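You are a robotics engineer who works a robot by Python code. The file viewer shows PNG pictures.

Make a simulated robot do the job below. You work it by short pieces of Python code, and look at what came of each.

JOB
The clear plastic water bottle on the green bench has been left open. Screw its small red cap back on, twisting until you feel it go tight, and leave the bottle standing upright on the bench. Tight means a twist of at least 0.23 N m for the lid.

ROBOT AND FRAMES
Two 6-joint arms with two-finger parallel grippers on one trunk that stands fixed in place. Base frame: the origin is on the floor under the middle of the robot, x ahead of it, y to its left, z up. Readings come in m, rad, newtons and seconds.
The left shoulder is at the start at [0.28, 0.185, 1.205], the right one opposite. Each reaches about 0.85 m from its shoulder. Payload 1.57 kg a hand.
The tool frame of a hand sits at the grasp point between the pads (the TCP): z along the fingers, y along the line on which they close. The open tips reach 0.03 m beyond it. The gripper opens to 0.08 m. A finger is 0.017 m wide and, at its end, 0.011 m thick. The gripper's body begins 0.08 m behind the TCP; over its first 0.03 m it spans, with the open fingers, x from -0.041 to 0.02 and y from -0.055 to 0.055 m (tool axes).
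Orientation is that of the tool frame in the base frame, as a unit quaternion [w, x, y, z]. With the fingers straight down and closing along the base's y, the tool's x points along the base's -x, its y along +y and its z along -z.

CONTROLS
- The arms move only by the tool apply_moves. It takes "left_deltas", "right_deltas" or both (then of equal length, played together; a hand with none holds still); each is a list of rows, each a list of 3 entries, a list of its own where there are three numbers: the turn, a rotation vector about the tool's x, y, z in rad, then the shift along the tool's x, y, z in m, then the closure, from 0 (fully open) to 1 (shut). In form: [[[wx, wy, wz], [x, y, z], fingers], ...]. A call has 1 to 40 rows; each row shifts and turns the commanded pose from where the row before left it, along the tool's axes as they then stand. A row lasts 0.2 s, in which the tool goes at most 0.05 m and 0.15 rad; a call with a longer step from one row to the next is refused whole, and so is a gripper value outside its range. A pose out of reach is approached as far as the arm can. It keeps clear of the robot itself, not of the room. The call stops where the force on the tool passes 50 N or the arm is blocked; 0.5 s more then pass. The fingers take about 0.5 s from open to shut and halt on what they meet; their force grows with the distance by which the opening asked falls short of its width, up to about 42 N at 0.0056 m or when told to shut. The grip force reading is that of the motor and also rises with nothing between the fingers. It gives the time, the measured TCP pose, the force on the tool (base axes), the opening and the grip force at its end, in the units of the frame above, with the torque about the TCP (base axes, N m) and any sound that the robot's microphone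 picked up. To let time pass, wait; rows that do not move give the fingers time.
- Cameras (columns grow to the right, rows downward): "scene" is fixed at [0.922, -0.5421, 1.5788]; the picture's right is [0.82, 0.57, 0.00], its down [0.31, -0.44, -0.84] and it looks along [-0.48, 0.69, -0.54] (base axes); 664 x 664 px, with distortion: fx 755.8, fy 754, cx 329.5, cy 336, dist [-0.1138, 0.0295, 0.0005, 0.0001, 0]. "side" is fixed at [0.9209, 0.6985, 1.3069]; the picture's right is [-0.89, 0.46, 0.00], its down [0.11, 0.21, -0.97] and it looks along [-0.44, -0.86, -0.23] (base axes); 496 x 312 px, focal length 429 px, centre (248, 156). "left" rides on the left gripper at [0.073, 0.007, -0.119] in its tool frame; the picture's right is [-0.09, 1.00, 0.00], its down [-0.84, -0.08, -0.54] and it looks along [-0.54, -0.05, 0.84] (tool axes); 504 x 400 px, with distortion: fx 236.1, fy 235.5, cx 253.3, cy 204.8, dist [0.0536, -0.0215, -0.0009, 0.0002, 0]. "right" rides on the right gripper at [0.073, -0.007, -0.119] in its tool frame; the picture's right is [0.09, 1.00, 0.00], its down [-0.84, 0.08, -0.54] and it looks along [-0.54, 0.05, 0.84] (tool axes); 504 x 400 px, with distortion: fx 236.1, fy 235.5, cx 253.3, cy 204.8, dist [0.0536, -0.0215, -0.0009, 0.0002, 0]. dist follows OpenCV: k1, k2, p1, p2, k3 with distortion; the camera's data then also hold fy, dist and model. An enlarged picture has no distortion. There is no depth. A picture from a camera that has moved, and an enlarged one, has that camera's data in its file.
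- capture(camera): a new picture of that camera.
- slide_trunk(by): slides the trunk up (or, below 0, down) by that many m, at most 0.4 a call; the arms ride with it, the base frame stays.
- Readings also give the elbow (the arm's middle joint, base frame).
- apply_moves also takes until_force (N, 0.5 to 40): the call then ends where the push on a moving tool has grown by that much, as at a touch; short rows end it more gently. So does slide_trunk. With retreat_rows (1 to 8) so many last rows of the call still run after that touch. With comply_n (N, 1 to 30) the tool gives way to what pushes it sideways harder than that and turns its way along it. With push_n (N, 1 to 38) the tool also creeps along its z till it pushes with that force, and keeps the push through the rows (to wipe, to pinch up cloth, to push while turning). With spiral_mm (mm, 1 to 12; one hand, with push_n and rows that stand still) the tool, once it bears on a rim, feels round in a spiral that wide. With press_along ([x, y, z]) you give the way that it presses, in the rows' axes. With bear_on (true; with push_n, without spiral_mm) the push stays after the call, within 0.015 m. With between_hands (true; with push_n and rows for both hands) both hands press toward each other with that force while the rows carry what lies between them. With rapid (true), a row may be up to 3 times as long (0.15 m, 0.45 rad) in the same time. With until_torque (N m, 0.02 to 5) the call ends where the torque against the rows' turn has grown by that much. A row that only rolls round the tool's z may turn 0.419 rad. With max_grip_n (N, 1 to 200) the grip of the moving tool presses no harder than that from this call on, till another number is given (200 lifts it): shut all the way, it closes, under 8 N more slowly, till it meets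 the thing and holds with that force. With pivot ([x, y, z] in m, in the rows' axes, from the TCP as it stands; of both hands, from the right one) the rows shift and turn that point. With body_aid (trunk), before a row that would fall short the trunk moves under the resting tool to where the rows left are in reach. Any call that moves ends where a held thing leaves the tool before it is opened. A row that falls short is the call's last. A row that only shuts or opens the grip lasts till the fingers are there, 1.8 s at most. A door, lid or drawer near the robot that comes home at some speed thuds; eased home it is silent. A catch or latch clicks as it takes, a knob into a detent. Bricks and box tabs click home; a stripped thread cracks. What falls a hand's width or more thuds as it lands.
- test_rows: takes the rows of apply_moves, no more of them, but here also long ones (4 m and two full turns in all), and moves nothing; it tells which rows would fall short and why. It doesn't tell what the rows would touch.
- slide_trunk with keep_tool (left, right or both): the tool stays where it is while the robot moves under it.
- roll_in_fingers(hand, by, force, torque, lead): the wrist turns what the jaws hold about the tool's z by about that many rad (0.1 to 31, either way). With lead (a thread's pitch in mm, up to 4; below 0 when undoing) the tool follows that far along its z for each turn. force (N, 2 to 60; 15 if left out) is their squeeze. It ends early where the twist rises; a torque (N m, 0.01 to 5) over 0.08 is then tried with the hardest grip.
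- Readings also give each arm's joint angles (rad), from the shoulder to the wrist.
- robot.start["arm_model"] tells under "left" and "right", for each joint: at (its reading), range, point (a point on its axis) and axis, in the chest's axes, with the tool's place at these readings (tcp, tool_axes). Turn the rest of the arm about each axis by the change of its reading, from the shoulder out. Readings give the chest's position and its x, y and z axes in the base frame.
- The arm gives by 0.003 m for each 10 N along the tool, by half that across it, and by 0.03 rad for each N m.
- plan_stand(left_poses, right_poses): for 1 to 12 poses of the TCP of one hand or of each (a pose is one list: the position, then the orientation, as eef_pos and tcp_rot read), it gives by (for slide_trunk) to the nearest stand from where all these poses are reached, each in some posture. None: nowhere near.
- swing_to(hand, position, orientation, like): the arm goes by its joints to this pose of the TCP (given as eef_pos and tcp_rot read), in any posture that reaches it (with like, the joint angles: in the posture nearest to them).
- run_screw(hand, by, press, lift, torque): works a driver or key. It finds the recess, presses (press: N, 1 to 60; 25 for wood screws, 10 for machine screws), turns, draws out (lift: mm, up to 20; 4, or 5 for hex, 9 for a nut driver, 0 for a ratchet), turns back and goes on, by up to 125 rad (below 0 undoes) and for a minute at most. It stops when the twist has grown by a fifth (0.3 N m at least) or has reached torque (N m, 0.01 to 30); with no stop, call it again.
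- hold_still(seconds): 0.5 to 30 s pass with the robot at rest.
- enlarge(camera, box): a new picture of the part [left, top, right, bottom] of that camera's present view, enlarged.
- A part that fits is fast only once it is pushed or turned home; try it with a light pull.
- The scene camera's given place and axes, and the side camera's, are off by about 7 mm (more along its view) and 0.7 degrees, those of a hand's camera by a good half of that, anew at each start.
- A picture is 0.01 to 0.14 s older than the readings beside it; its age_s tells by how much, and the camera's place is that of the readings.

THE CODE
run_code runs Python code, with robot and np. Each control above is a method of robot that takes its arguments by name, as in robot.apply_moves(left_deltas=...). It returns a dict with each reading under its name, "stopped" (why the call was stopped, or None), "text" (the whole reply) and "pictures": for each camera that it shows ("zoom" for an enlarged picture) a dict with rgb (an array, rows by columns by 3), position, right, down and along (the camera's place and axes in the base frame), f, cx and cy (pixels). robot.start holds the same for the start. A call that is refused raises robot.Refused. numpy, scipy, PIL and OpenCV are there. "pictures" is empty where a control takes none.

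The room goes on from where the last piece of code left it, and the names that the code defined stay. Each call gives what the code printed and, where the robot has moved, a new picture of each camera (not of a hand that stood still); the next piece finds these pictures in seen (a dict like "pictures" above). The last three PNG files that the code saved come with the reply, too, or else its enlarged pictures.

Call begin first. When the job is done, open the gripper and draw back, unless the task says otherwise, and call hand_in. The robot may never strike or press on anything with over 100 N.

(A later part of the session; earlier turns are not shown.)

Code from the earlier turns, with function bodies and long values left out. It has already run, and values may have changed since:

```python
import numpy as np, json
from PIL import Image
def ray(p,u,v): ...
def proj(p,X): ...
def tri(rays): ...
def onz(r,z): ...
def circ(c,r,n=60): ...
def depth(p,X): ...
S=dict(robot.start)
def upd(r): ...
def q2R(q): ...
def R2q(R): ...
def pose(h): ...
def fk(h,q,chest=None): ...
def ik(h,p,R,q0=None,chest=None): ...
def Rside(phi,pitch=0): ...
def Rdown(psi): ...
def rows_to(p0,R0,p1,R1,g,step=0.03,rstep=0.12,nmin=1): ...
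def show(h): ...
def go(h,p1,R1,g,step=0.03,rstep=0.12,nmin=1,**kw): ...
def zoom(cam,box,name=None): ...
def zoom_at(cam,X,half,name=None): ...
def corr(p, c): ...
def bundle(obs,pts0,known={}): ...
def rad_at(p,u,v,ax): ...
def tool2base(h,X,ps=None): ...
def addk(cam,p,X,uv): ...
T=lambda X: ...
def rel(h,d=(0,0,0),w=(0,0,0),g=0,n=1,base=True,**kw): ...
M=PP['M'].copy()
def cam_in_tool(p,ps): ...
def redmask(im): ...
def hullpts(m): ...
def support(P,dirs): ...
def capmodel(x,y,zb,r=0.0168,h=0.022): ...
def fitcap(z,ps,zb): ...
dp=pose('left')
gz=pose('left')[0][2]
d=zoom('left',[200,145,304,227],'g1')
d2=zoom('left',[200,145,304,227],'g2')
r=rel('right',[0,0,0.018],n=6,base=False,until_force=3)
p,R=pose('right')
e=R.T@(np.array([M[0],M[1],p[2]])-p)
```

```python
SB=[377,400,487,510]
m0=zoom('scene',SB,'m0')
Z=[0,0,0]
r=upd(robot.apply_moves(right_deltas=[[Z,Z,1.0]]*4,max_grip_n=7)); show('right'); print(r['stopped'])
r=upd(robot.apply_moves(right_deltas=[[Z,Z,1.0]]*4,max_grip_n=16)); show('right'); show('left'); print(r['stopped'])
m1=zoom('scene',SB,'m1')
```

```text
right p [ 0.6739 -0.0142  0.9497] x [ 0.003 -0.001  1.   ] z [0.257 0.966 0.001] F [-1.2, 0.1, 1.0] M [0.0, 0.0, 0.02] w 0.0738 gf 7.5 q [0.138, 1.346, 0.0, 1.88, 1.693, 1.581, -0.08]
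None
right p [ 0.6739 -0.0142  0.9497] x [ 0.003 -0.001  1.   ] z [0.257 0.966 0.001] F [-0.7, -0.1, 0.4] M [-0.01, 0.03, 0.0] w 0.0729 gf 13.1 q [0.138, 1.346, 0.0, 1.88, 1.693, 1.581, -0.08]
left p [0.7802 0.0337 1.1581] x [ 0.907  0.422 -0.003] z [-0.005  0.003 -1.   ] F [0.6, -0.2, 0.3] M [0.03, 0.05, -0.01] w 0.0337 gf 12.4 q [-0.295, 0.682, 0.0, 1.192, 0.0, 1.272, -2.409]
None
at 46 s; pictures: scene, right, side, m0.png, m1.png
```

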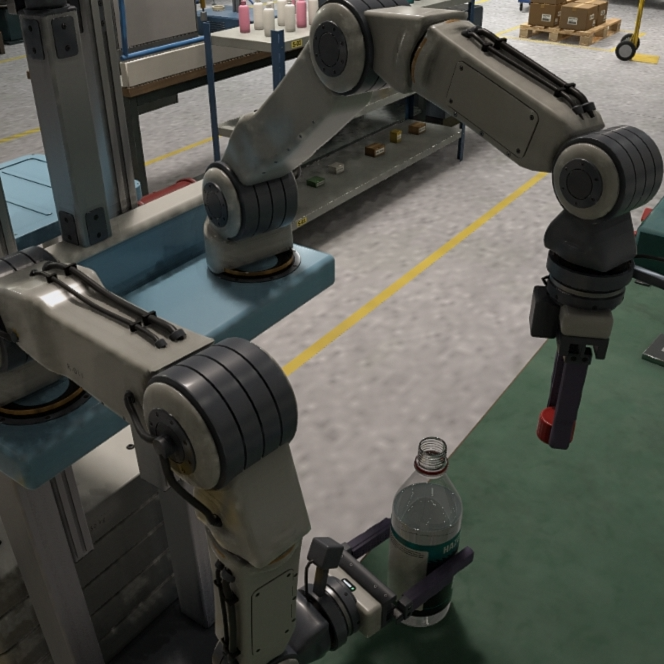

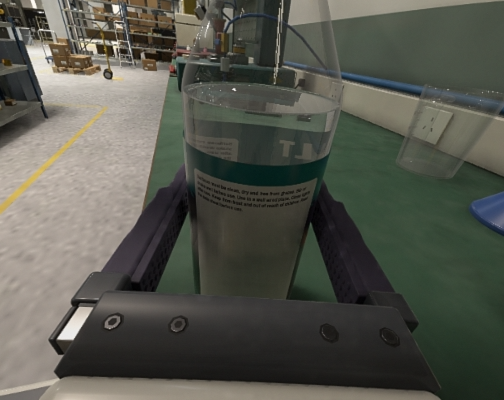

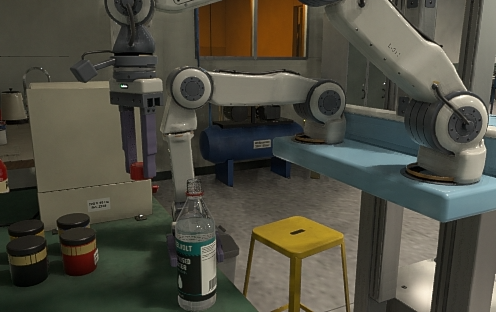

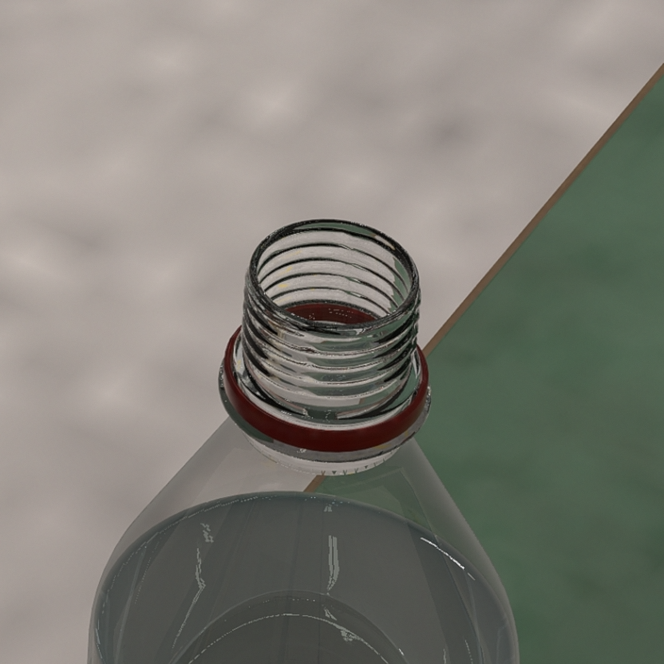

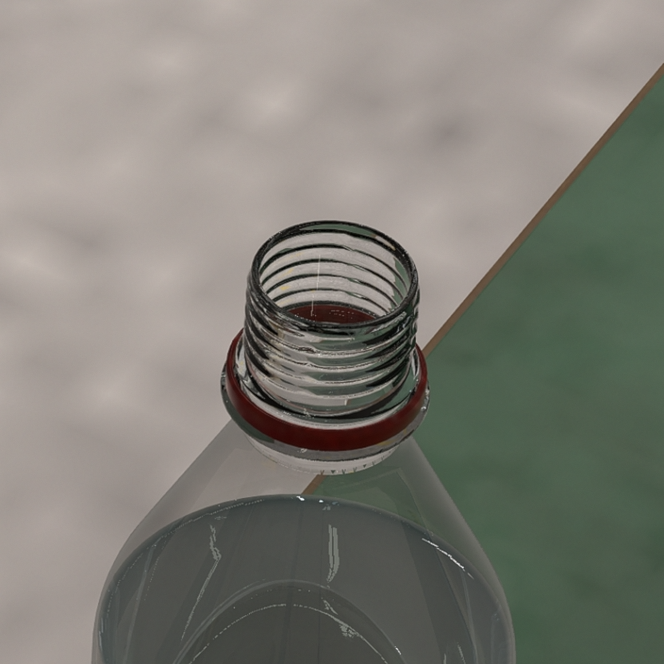

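```python
def roll(h,ang,g,step=0.3,dz=0,**kw):
    n=int(np.ceil(abs(ang)/step))
    r=upd(robot.apply_moves(**{h+'_deltas':[[[0,0,ang/n],[0,0,dz/n],g]]*n},**kw))
    if r['stopped']: print('STOPPED',r['stopped'])
    show(h); return r
def psi():
    R=pose('left')[1]; return np.degrees(np.arctan2(R[1,0],R[0,0]))%360
p,R=pose('left')
r=rel('left',[M[0]-p[0],M[1]-p[1],0],g=1,n=8)
r=rel('left',[0,0,1.143-pose('left')[0][2]],g=1,n=3)
roll('left',-np.radians(100),1)
SB=[377,375,487,485]; DB=[153,150,237,203]
shots=[]
def shot(tag):
    s=zoom('scene',SB,'sc_'+tag); d=zoom('side',DB); shots.append((s,d,pose('left'))); return s,d
s,d=shot('a')
roll('left',-np.radians(180),1)
s2,d2=shot('b')
Image.fromarray(np.vstack([d['rgb'],d2['rgb']])).save('sd.png')
```

```text
left p [ 0.6748 -0.0152  1.1607] x [ 0.907  0.422 -0.003] z [-0.005  0.003 -1.   ] F [0.6, 0.6, 0.3] M [-0.01, -0.01, 0.0] w 0.0337 gf 12.9 q [-0.469, 0.426, 0.0, 1.625, 0.0, 1.096, -2.236]
left p [ 0.6737 -0.014   1.1421] x [ 0.907  0.422 -0.005] z [-0.007  0.003 -1.   ] F [-0.1, -0.3, -0.3] M [-0.04, 0.02, 0.02] w 0.0337 gf 11.9 q [-0.468, 0.449, 0.0, 1.658, 0.0, 1.042, -2.236]
left p [ 0.6739 -0.0142  1.1421] x [-0.577  0.817  0.002] z [-0.002  0.001 -1.   ] F [0.0, -0.2, 0.4] M [0.04, 0.01, 0.01] w 0.0337 gf 12.4 q [-0.469, 0.447, 0.0, 1.662, 0.0, 1.037, -0.487]
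left p [ 0.6742 -0.015   1.1428] x [ 0.575 -0.818 -0.001] z [-0.003 -0.001 -1.   ] F [0.0, 0.4, -0.5] M [0.01, -0.02, 0.01] w 0.0337 gf 12.2 q [-0.468, 0.447, 0.0, 1.662, 0.003, 1.035, 2.646]
at 54 s; pictures: scene, right, left, side, sc_a.png, sc_b.png, sd.png
```

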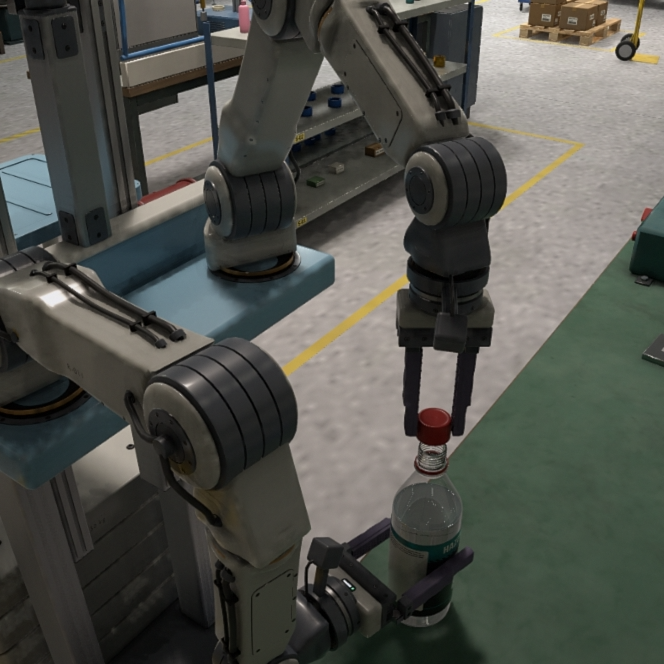

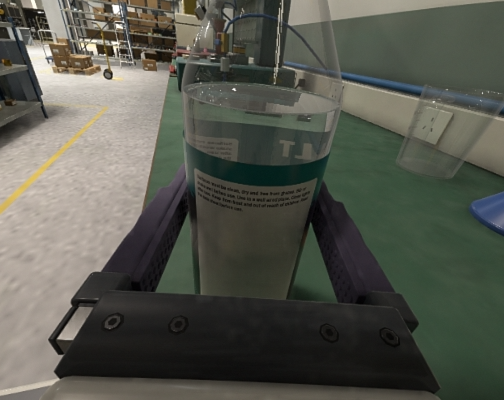

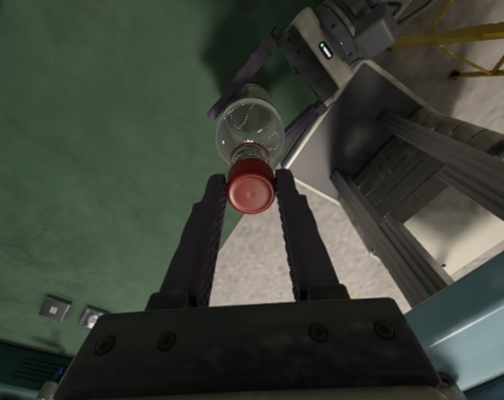

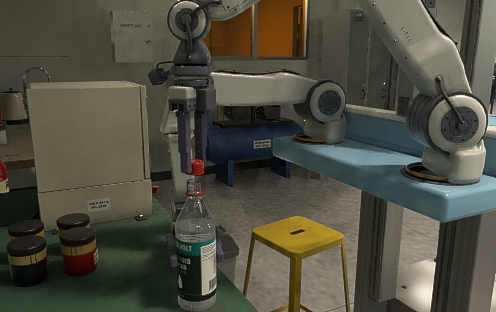

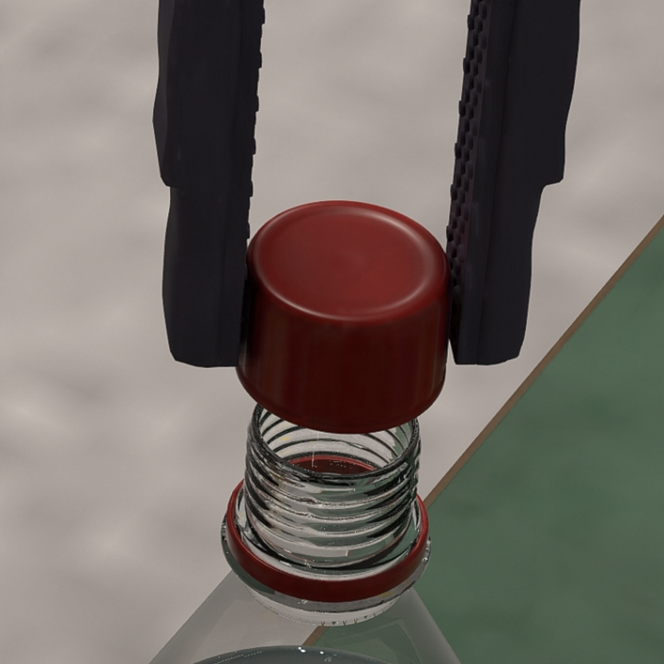

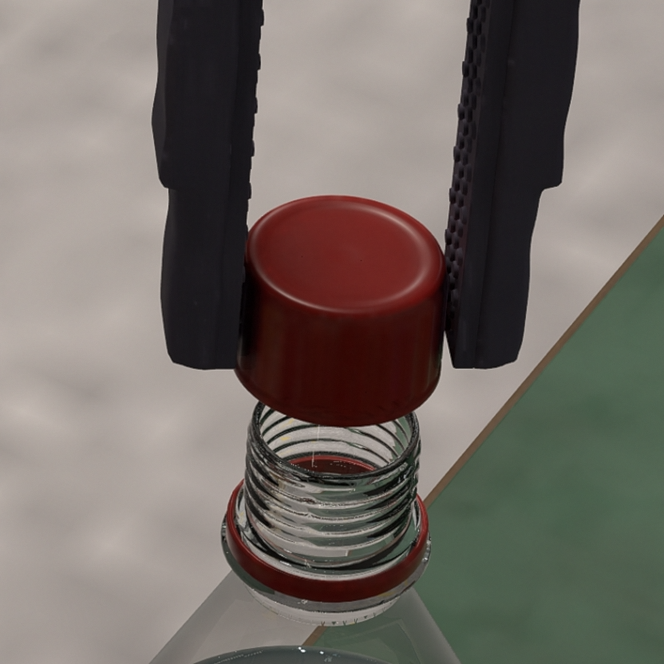

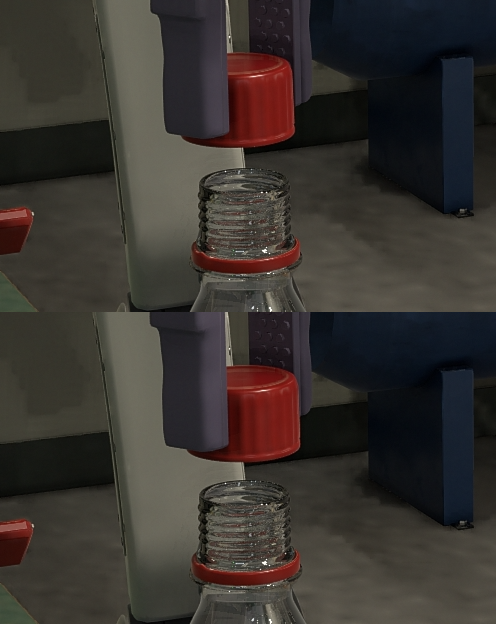

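```python
r=rel('left',[0,0,-0.014],g=1,n=7,until_force=3)
s,d=shot('c'); Image.fromarray(d['rgb']).resize((992,624),Image.LANCZOS).save('sd.png')
```

```text
left p [ 0.6732 -0.0127  1.1288] x [ 0.571 -0.821 -0.001] z [-0.003 -0.001 -1.   ] F [0.0, 0.5, 0.6] M [0.02, -0.01, 0.01] w 0.0337 gf 12.2 q [-0.466, 0.463, 0.0, 1.684, 0.003, 0.997, 2.644]
at 56 s; pictures: scene, left, side, sc_c.png, sd.png
```

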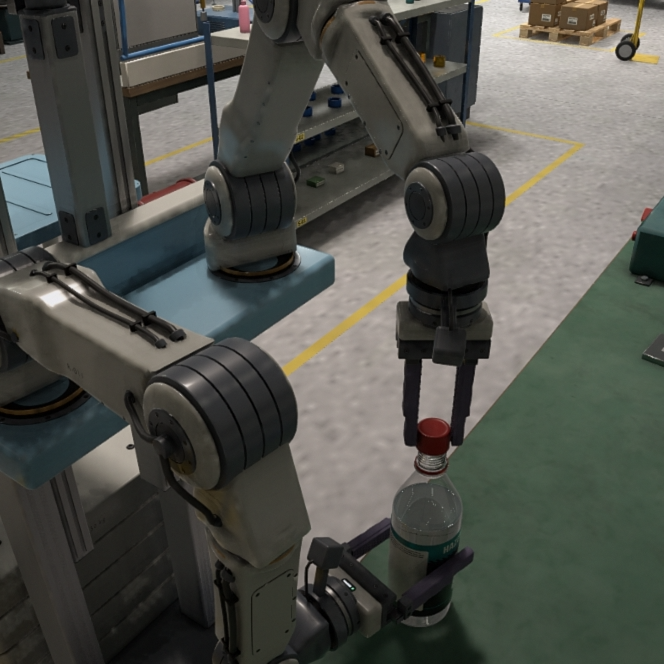

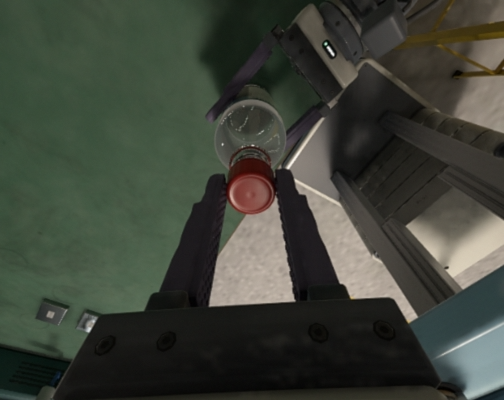

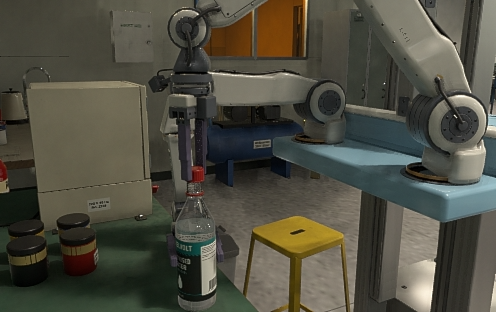

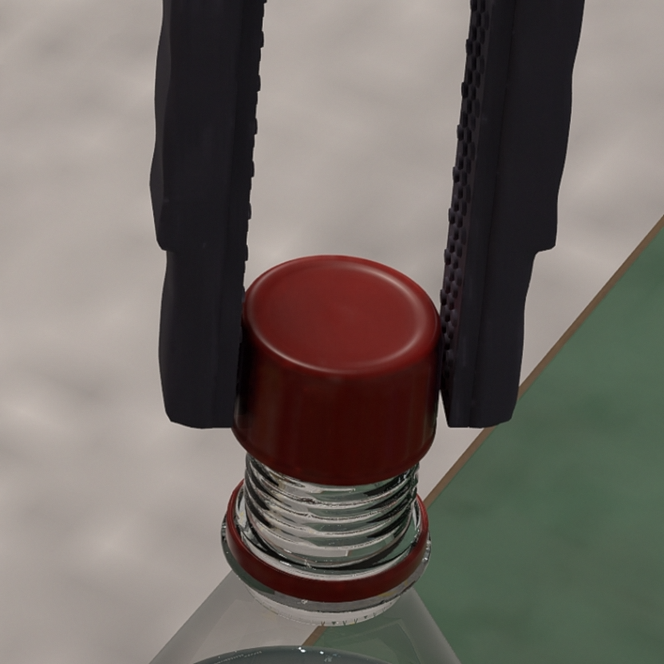

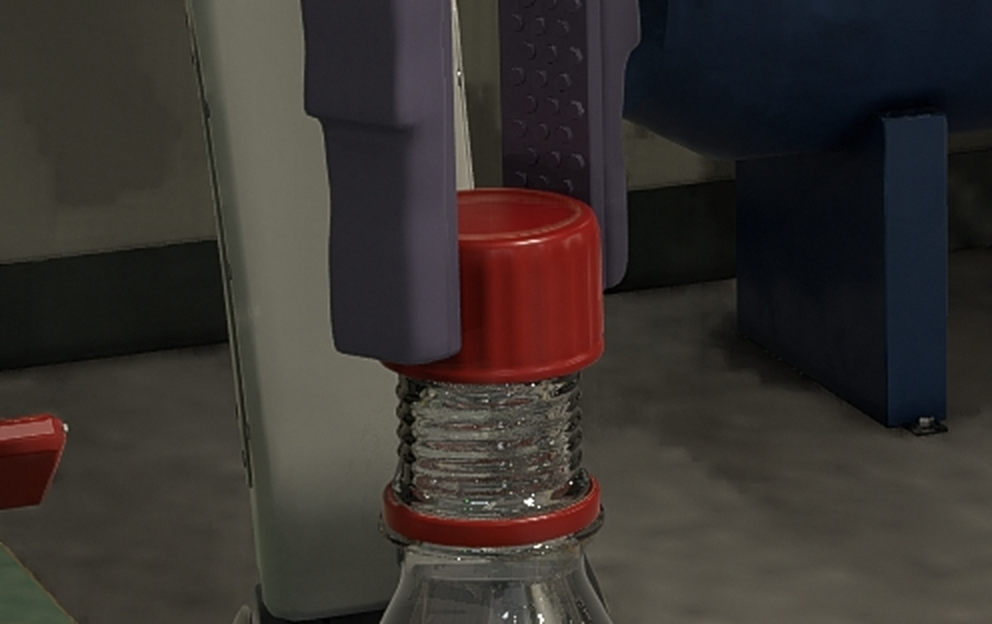

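```python
r=rel('left',[0.0003,-0.0002,-0.024],g=1,n=24,until_force=3)
show('right')
s,d=shot('d'); Image.fromarray(d['rgb']).resize((992,624),Image.LANCZOS).save('sd.png')
```

```text
STOPPED stopped in row 18 (left hand): the force on the tool changed by as much as was asked; the commanded pose now lies on the row's line, as far along as the tool got
left p [ 0.6747 -0.0147  1.1139] x [ 0.571 -0.821 -0.002] z [-0.002  0.001 -1.   ] F [0.4, 0.6, -0.1] M [0.04, -0.03, -0.01] w 0.0337 gf 12.0 q [-0.468, 0.485, 0.0, 1.709, 0.002, 0.949, 2.646]
right p [ 0.6738 -0.0142  0.9498] x [ 0.006 -0.003  1.   ] z [0.258 0.966 0.001] F [-0.9, -0.3, 1.2] M [0.0, -0.04, 0.0] w 0.0729 gf 13.6 q [0.138, 1.346, 0.0, 1.88, 1.693, 1.581, -0.08]
at 60 s; pictures: scene, right, left, side, sc_d.png, sd.png
```

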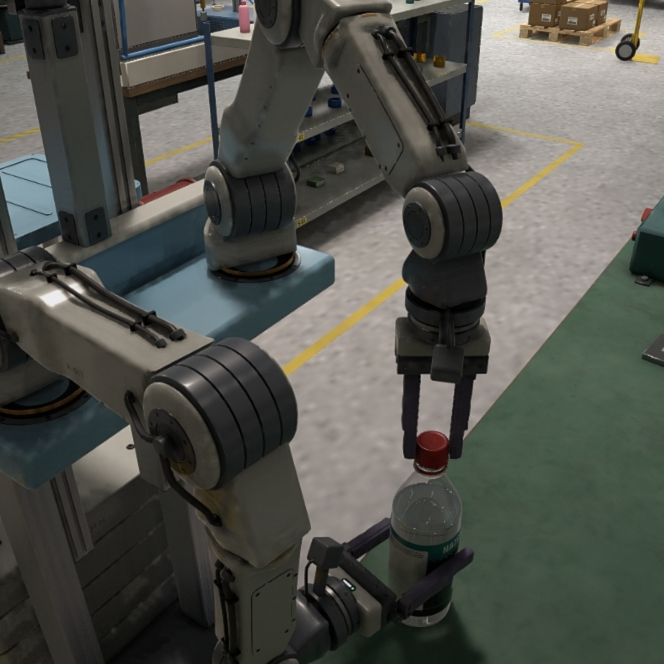

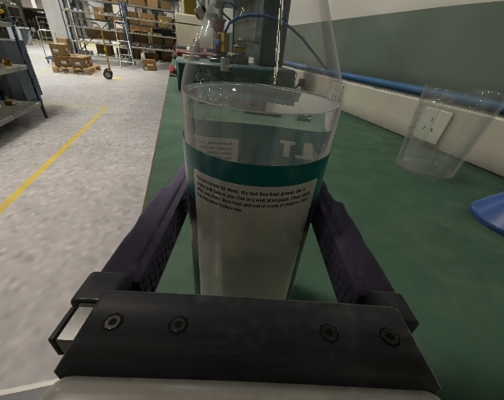

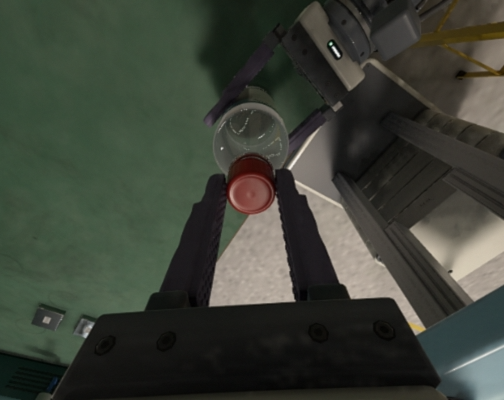

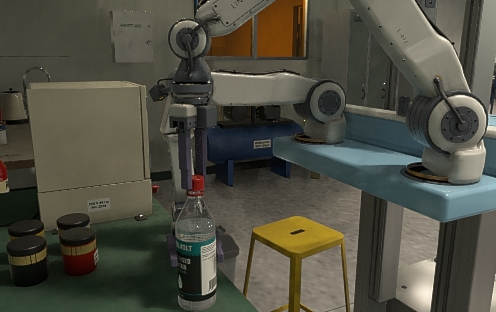

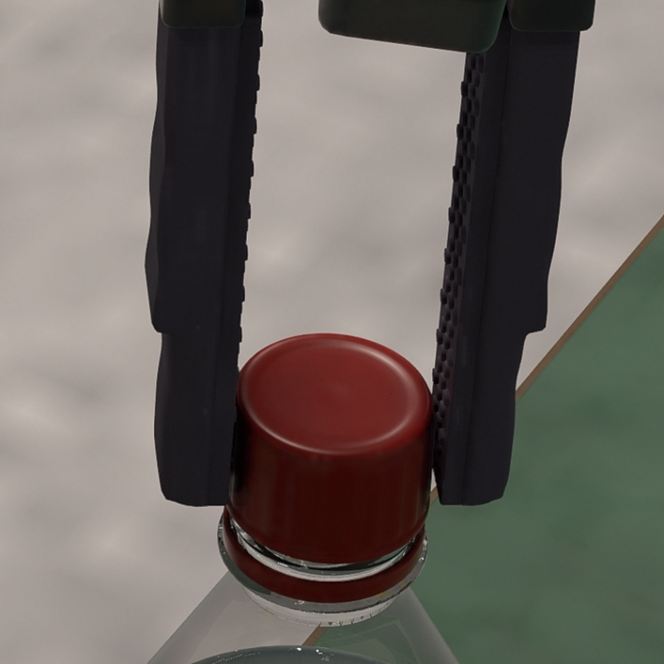

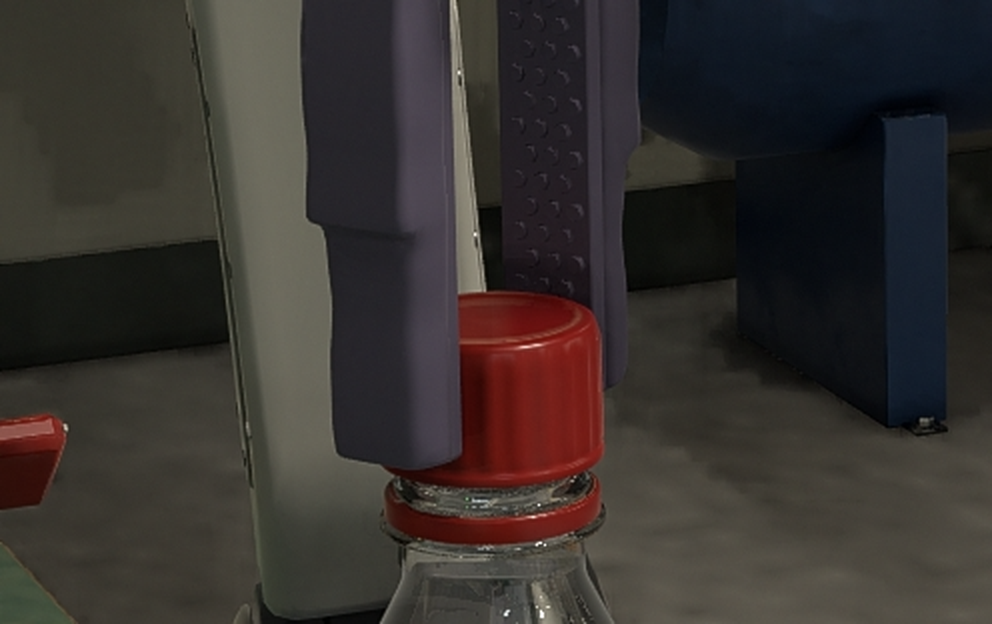

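```python
def screw(ang,step=0.14,push=4,tq=0.15,**kw):
    n=int(np.ceil(abs(ang)/step))
    r=upd(robot.apply_moves(left_deltas=[[[0,0,ang/n],[0,0,0],1.0]]*n,push_n=push,until_torque=tq,pivot=[-0.001,0,0.03],**kw))
    print('stopped:',r['stopped']); show('left'); show('right')
    print([l for l in r['text'].split('\n') if not l.startswith(('left_','right_','chest','trunk','time'))])
    return r
r=screw(2.1)
s,d=shot('e'); Image.fromarray(d['rgb']).resize((992,624),Image.LANCZOS).save('sd.png')
```

```text
stopped: None
left p [ 0.6731 -0.0141  1.1129] x [-0.996 -0.084  0.002] z [-0.002  0.002 -1.   ] F [0.2, 1.1, 2.8] M [0.0, -0.04, 0.06] w 0.0337 gf 12.1 q [-0.469, 0.483, 0.0, 1.716, -0.003, 0.944, 0.557]
right p [ 0.674  -0.0141  0.9498] x [ 0.004 -0.001  1.   ] z [ 0.26   0.966 -0.001] F [0.4, 0.4, -0.2] M [-0.01, 0.0, -0.05] w 0.0729 gf 13.2 q [0.138, 1.346, 0.0, 1.881, 1.695, 1.581, -0.08]
["left joints allow a turn about the tool's z of: [3.491, -2.443]"]
at 64 s; pictures: scene, right, left, side, sc_e.png, sd.png
```

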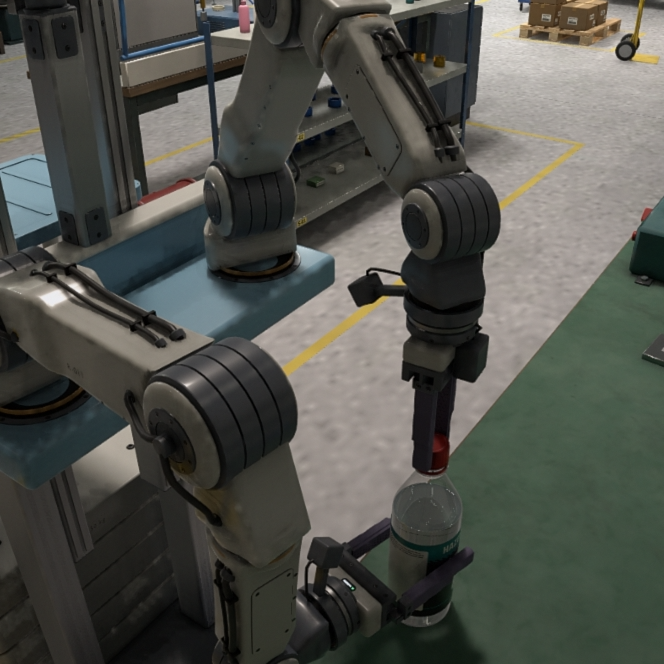

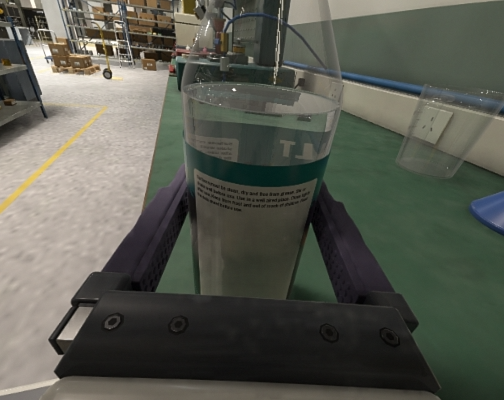

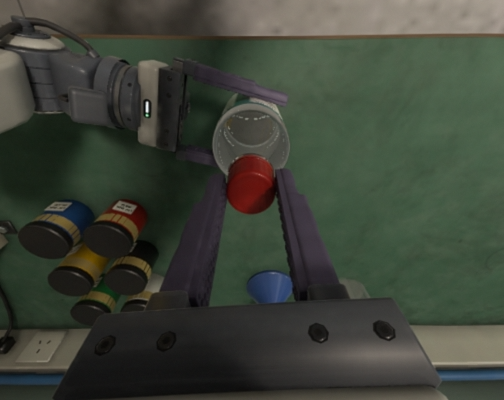

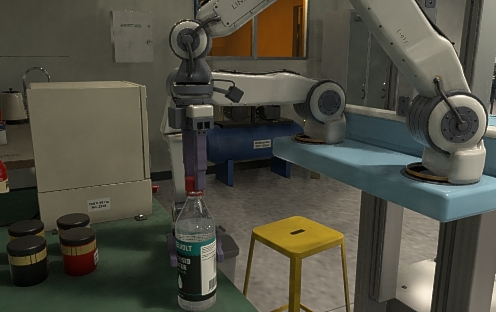

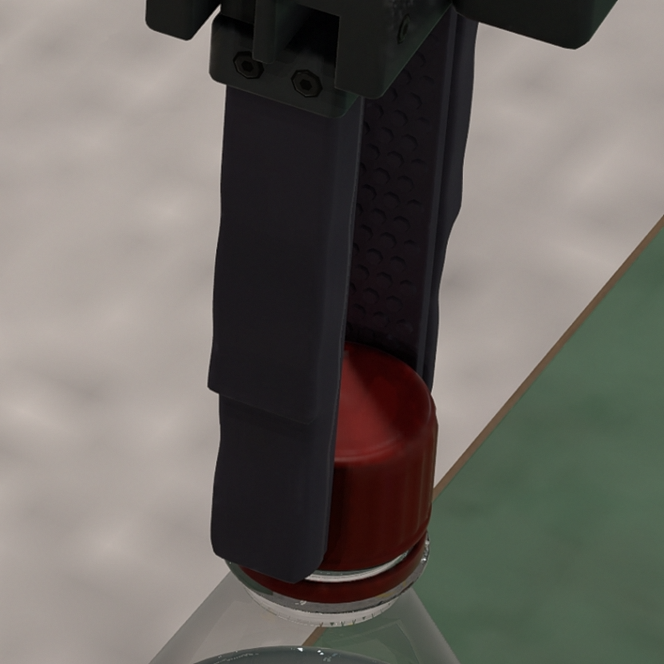

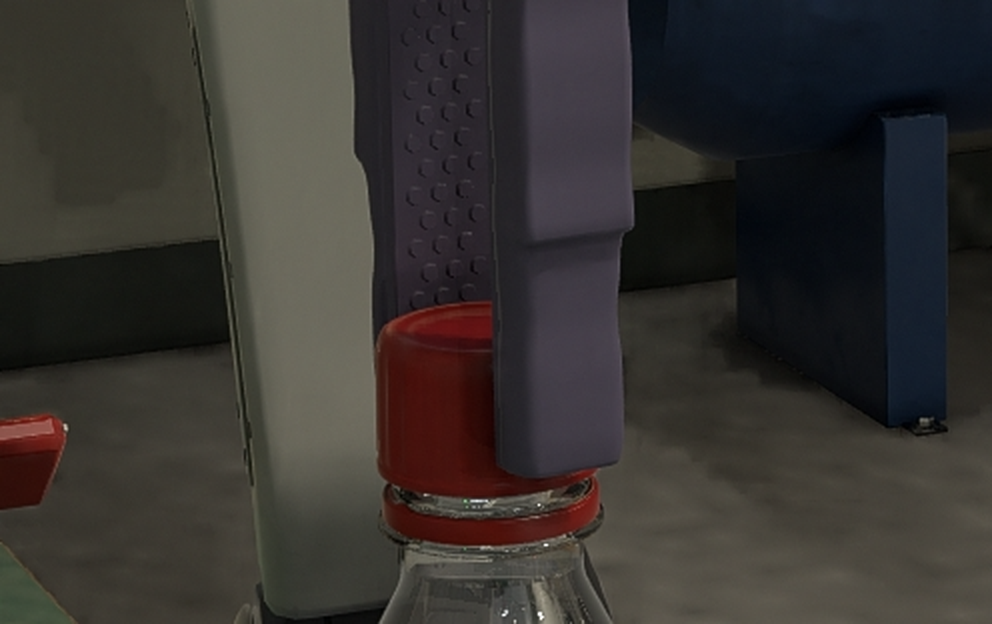

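```python
r=screw(3.15)
s,d=shot('f'); Image.fromarray(d['rgb']).resize((992,624),Image.LANCZOS).save('sd.png')
```

```text
stopped: stopped in row 19 (left hand): the torque grew by the amount asked; the commanded pose is now the measured one
left p [ 0.6735 -0.012   1.1098] x [0.652 0.758 0.003] z [ 0.001  0.003 -1.   ] F [-0.5, 0.8, 0.2] M [0.07, 0.01, -0.26] w 0.0337 gf 12.9 q [-0.464, 0.487, 0.0, 1.717, -0.002, 0.937, -1.815]
right p [ 0.6736 -0.014   0.9497] x [ 0.005 -0.002  1.   ] z [0.245 0.97  0.   ] F [-0.5, -0.6, -0.1] M [0.02, 0.02, 0.28] w 0.0728 gf 13.7 q [0.138, 1.346, 0.0, 1.873, 1.682, 1.58, -0.073]
["left joints allow a turn about the tool's z of: [1.222, -4.712]", 'stopped in row 19 (left hand): the torque grew by the amount asked; the commanded pose is now the measured one']
at 68 s; pictures: scene, right, left, side, sc_f.png, sd.png
```

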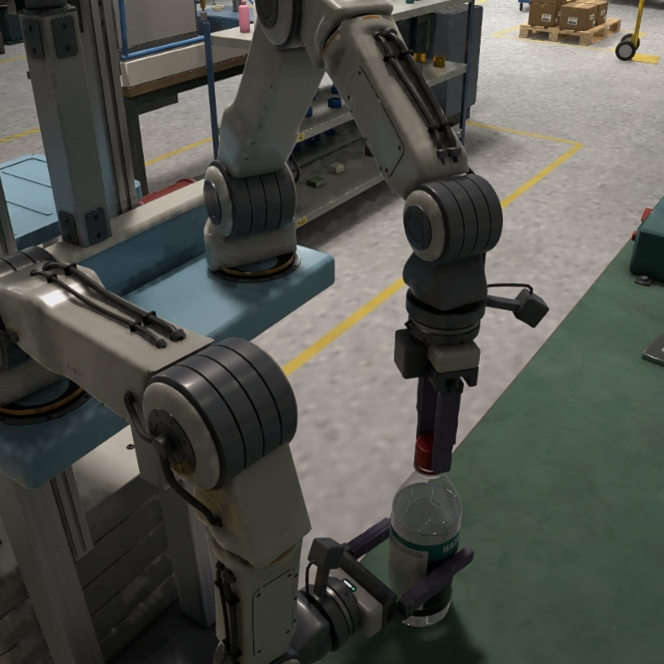

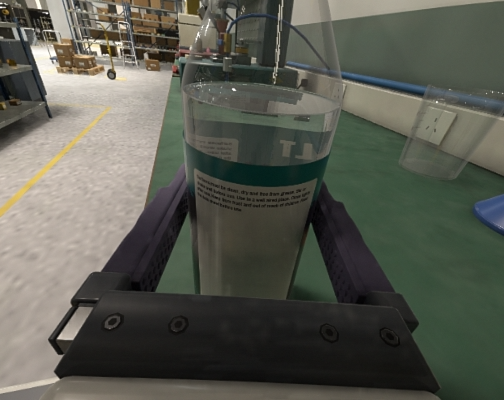

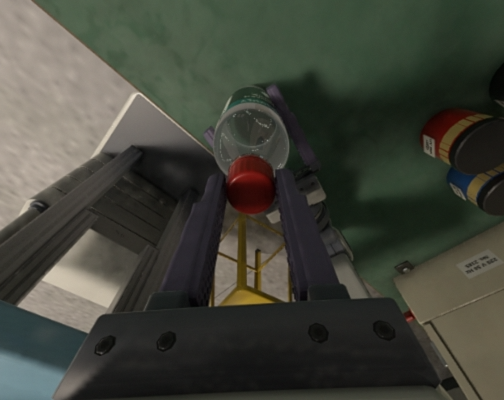

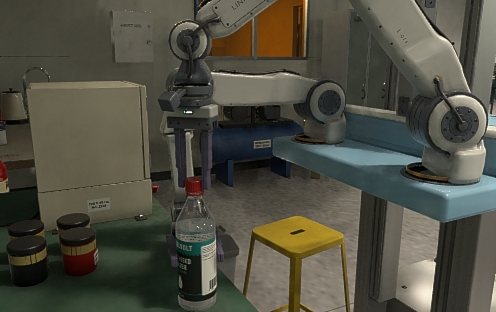

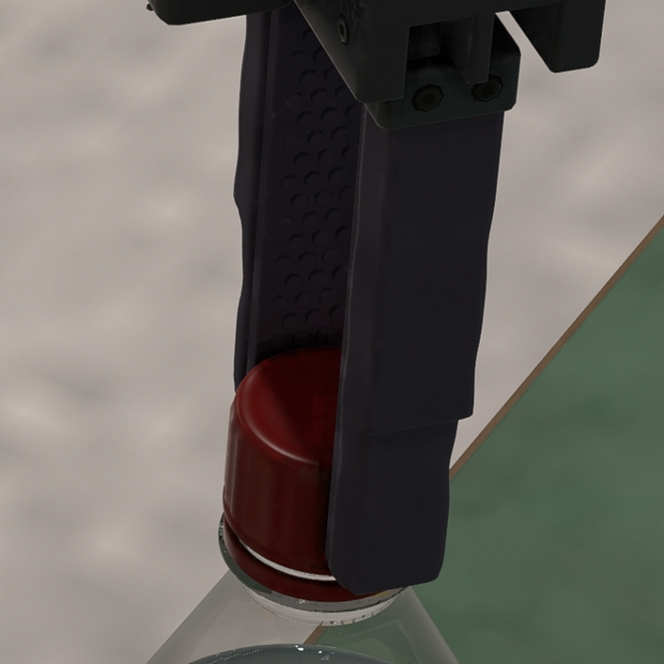

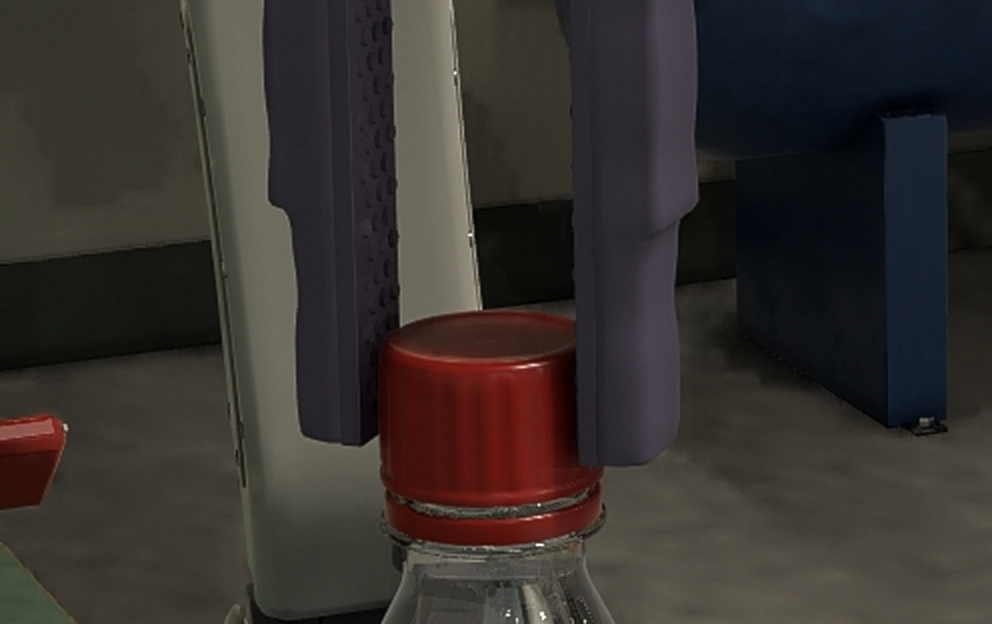

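```python
def tstep(a,n=3):
    r=upd(robot.apply_moves(left_deltas=[[[0,0,a],[0,0,0],1.0]]+[[Z,Z,1.0]]*n))
    print(round(S['left_joint angles'][6],3),'Mz L',S['left_moment'][2],'R',S['right_moment'][2],'F',S['left_contact_force'],'z',S['left_eef_pos'][2],'w',S['left_grip_width'],r['stopped'],[l for l in r['text'].split('\n') if 'sound' in l or 'heard' in l or 'micro' in l])
    return (S['left_moment'][2]-S['right_moment'][2])/2
for i in range(14):
    t=tstep(0.015)
    if t>0.30: break
print(r['text'])
```

```text
-1.806 Mz L -0.16 R 0.12 F [0.2, 1.7, 0.1] z 1.1097 w 0.0337 None []
-1.817 Mz L 0.05 R -0.02 F [0.3, 0.3, 0.2] z 1.1097 w 0.0337 None []
-1.829 Mz L 0.22 R -0.27 F [0.3, 0.6, 0.1] z 1.1097 w 0.0337 None []
-1.843 Mz L 0.27 R -0.31 F [1.6, 0.4, 1.2] z 1.1102 w 0.0337 None []
-1.862 Mz L 0.28 R -0.28 F [1.2, 1.0, -0.3] z 1.1102 w 0.0337 None []
-1.881 Mz L 0.31 R -0.33 F [0.2, 0.5, 1.0] z 1.1104 w 0.0337 None []
time_s: 67.8
left_eef_pos: [0.6735, -0.012, 1.1098]
left_tcp_rot: [-0.001, 0.909, 0.417, 0.001]
left_contact_force: [-0.5, 0.8, 0.2]
left_moment: [0.07, 0.01, -0.26]
left_grip_width: 0.0337
left_gripper_force: 12.9
left_joint angles: [-0.464, 0.487, 0.0, 1.717, -0.002, 0.937, -1.815]
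left_elbow: [0.4469, 0.102, 1.4785]
right_eef_pos: [0.6736, -0.014, 0.9497]
right_tcp_rot: [-0.436, 0.559, 0.433, 0.557]
right_contact_force: [-0.5, -0.6, -0.1]
right_moment: [0.02, 0.02, 0.28]
right_grip_width: 0.0728
right_gripper_force: 13.7
right_joint angles: [0.138, 1.346, 0.0, 1.873, 1.682, 1.58, -0.073]
right_elbow: [0.606, -0.2318, 1.2443]
left joints allow a turn about the tool's z of: [1.222, -4.712]
trunk travel left (down, up): [-0.8, 0.19]
chest position: [0.28, 0.0, 1.2054]
chest axes: [[1.0, 0.0, 0.0], [0.0, 1.0, 0.0], [0.0, 0.0, 1.0]]
stopped in row 19 (left hand): the torque grew by the amount asked; the commanded pose is now the measured one
at 73 s; pictures: scene, right, left, side
```

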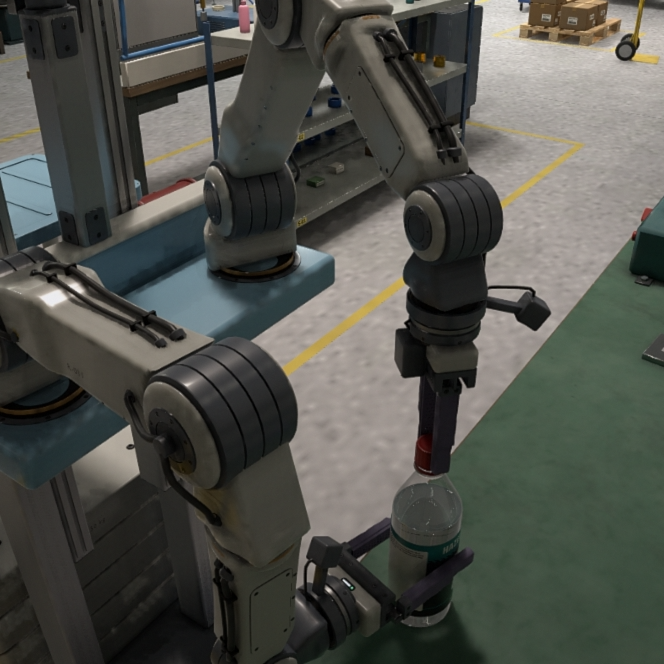

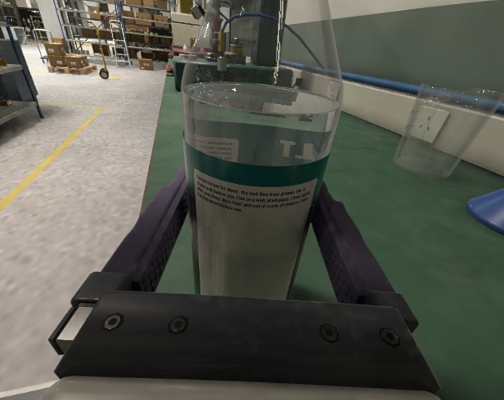

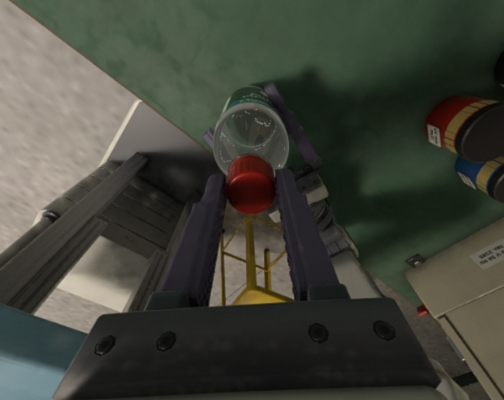

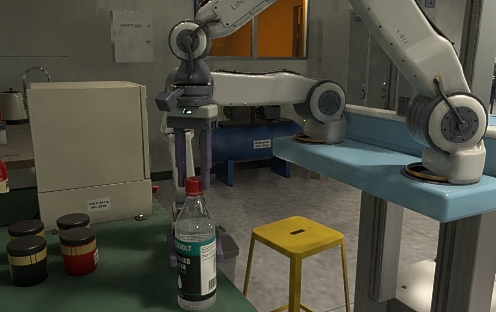

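```python
h0=zoom('left',[200,145,304,227])
for i in range(6):
    t=tstep(0.02)
    if t>0.37: break
r=upd(robot.hold_still(seconds=1.5)); show('left'); show('right')
h1=zoom('left',[200,145,304,227])
Image.fromarray(np.clip(np.hstack([h0['rgb'],h1['rgb']])*1.6,0,255).astype(np.uint8)).save('h.png')
s,d=shot('g'); Image.fromarray(d['rgb']).resize((992,624),Image.LANCZOS).save('sd.png')
```

```text
-1.897 Mz L 0.29 R -0.3 F [0.1, 0.5, 1.3] z 1.1104 w 0.0337 None []
-1.908 Mz L 0.29 R -0.26 F [0.6, 1.1, 1.1] z 1.1117 w 0.0337 None []
-1.937 Mz L 0.33 R -0.33 F [0.9, -0.3, 1.0] z 1.1117 w 0.0337 None []
-1.962 Mz L 0.36 R -0.4 F [0.4, 0.2, -0.2] z 1.1117 w 0.0337 None []
left p [ 0.6748 -0.0124  1.1117] x [0.756 0.654 0.   ] z [ 0.003 -0.003 -1.   ] F [-0.1, -0.5, -0.6] M [-0.05, 0.01, 0.3] w 0.0337 gf 12.4 q [-0.464, 0.485, 0.0, 1.719, 0.002, 0.934, -1.965]
right p [ 0.6741 -0.0143  0.9497] x [0.004 0.001 1.   ] z [ 0.269  0.963 -0.003] F [0.2, 0.8, 0.2] M [-0.1, -0.08, -0.35] w 0.0727 gf 13.0 q [0.136, 1.344, 0.0, 1.89, 1.707, 1.581, -0.089]
at 79 s; pictures: scene, right, left, side, h.png, sc_g.png, sd.png
```

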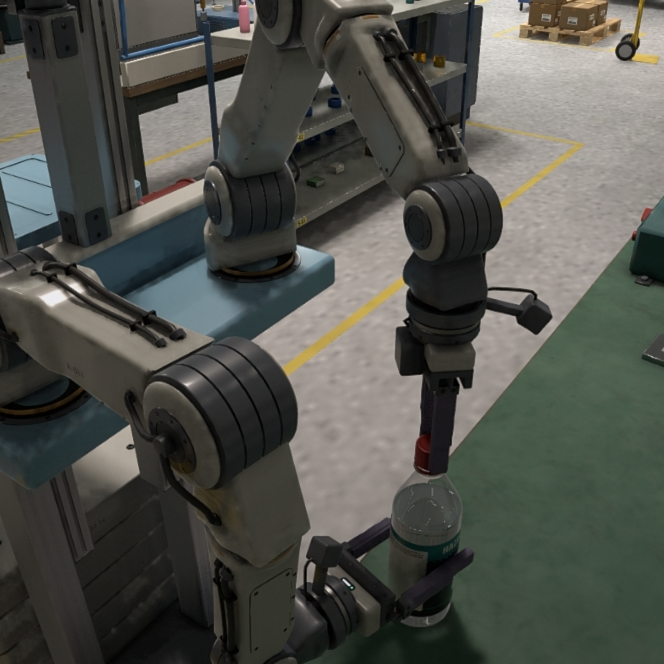

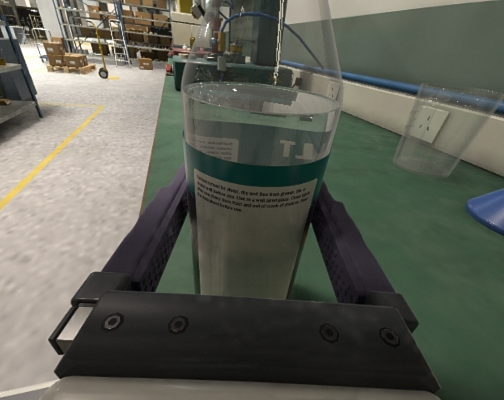

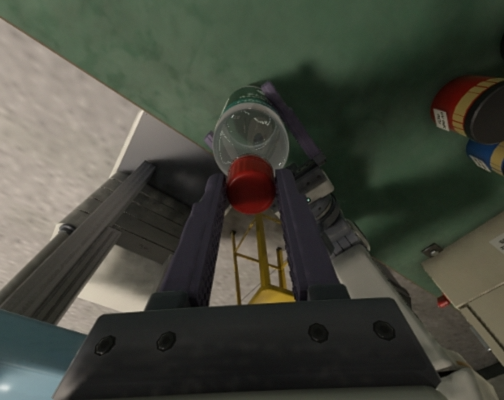

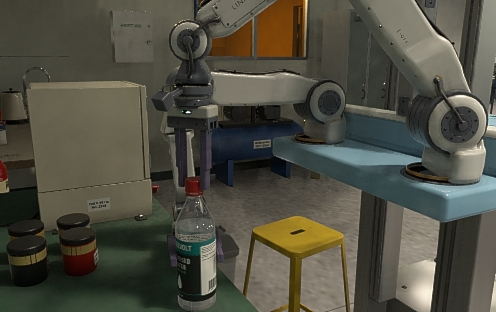

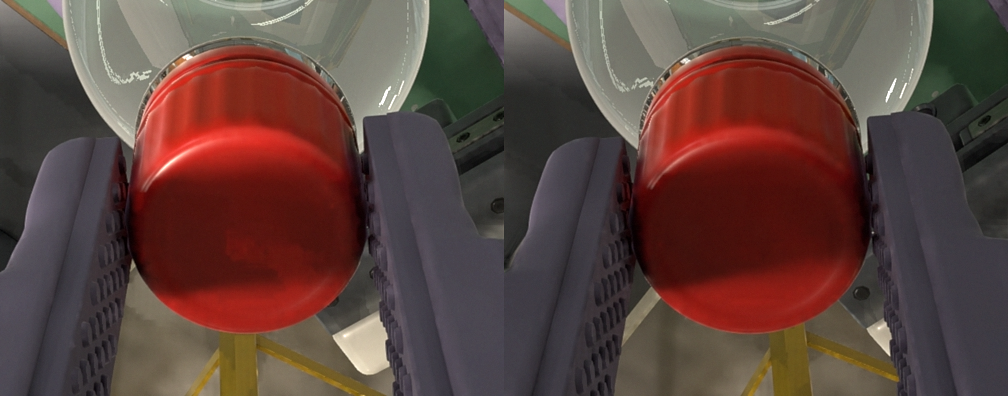

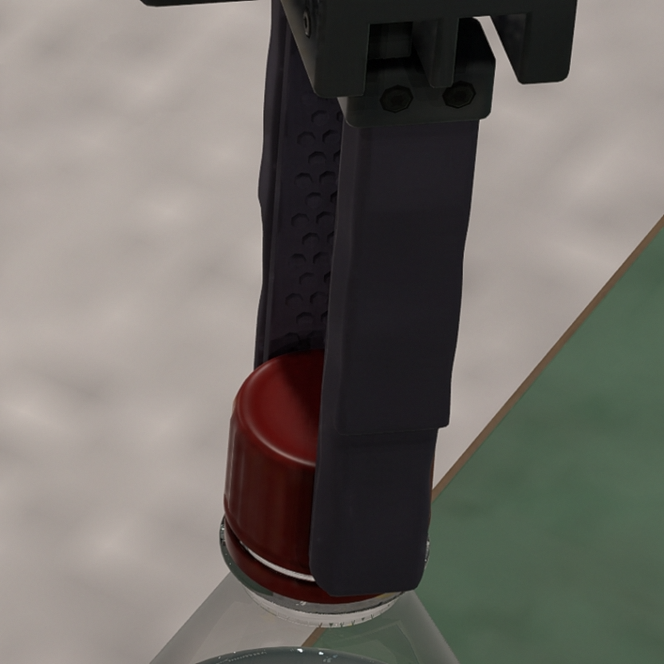

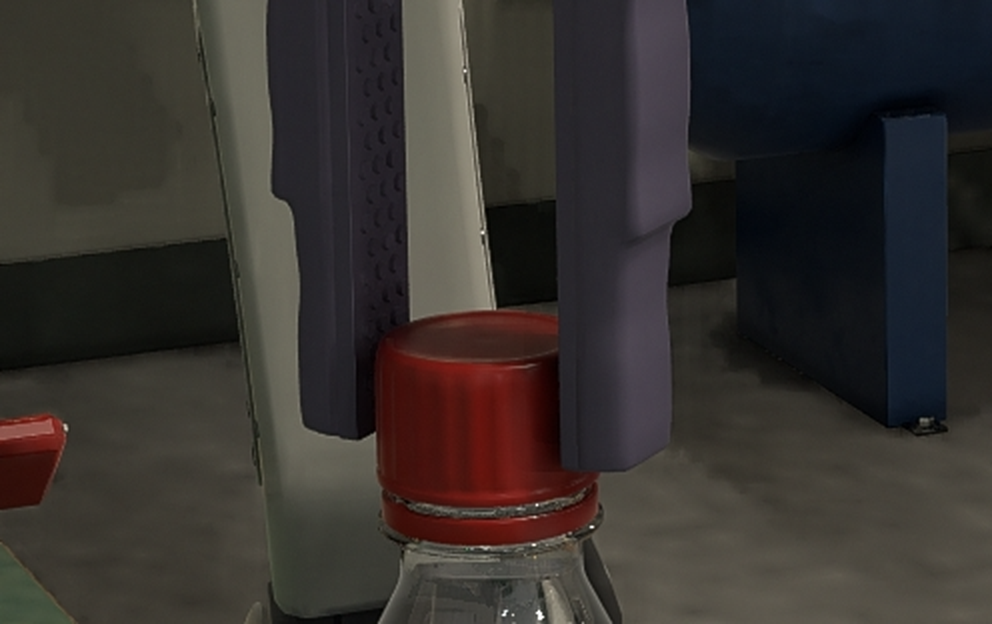

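```python
for i in range(5):
    t=tstep(0.02)
    if t>0.41: break
T=[]
for i in range(5):
    r=upd(robot.hold_still(seconds=0.5)); T.append((S['left_moment'][2],S['right_moment'][2]))
print(T,np.mean(T,0))
```

```text
-1.979 Mz L 0.38 R -0.36 F [0.4, 0.4, 1.3] z 1.1098 w 0.0337 None []
-2.005 Mz L 0.33 R -0.41 F [-0.8, 1.1, 0.4] z 1.1098 w 0.0337 None []
-2.025 Mz L 0.44 R -0.37 F [0.2, 0.0, 0.1] z 1.1098 w 0.0337 None []
-2.042 Mz L 0.38 R -0.4 F [-0.7, -0.1, 0.1] z 1.1098 w 0.0337 None []
-2.065 Mz L 0.4 R -0.38 F [0.0, -0.1, 0.3] z 1.1098 w 0.0337 None []
[(0.38, -0.34), (0.39, -0.44), (0.29, -0.38), (0.27, -0.36), (0.23, -0.29)] [ 0.312 -0.362]
at 86 s; pictures: scene, right, left, side
```

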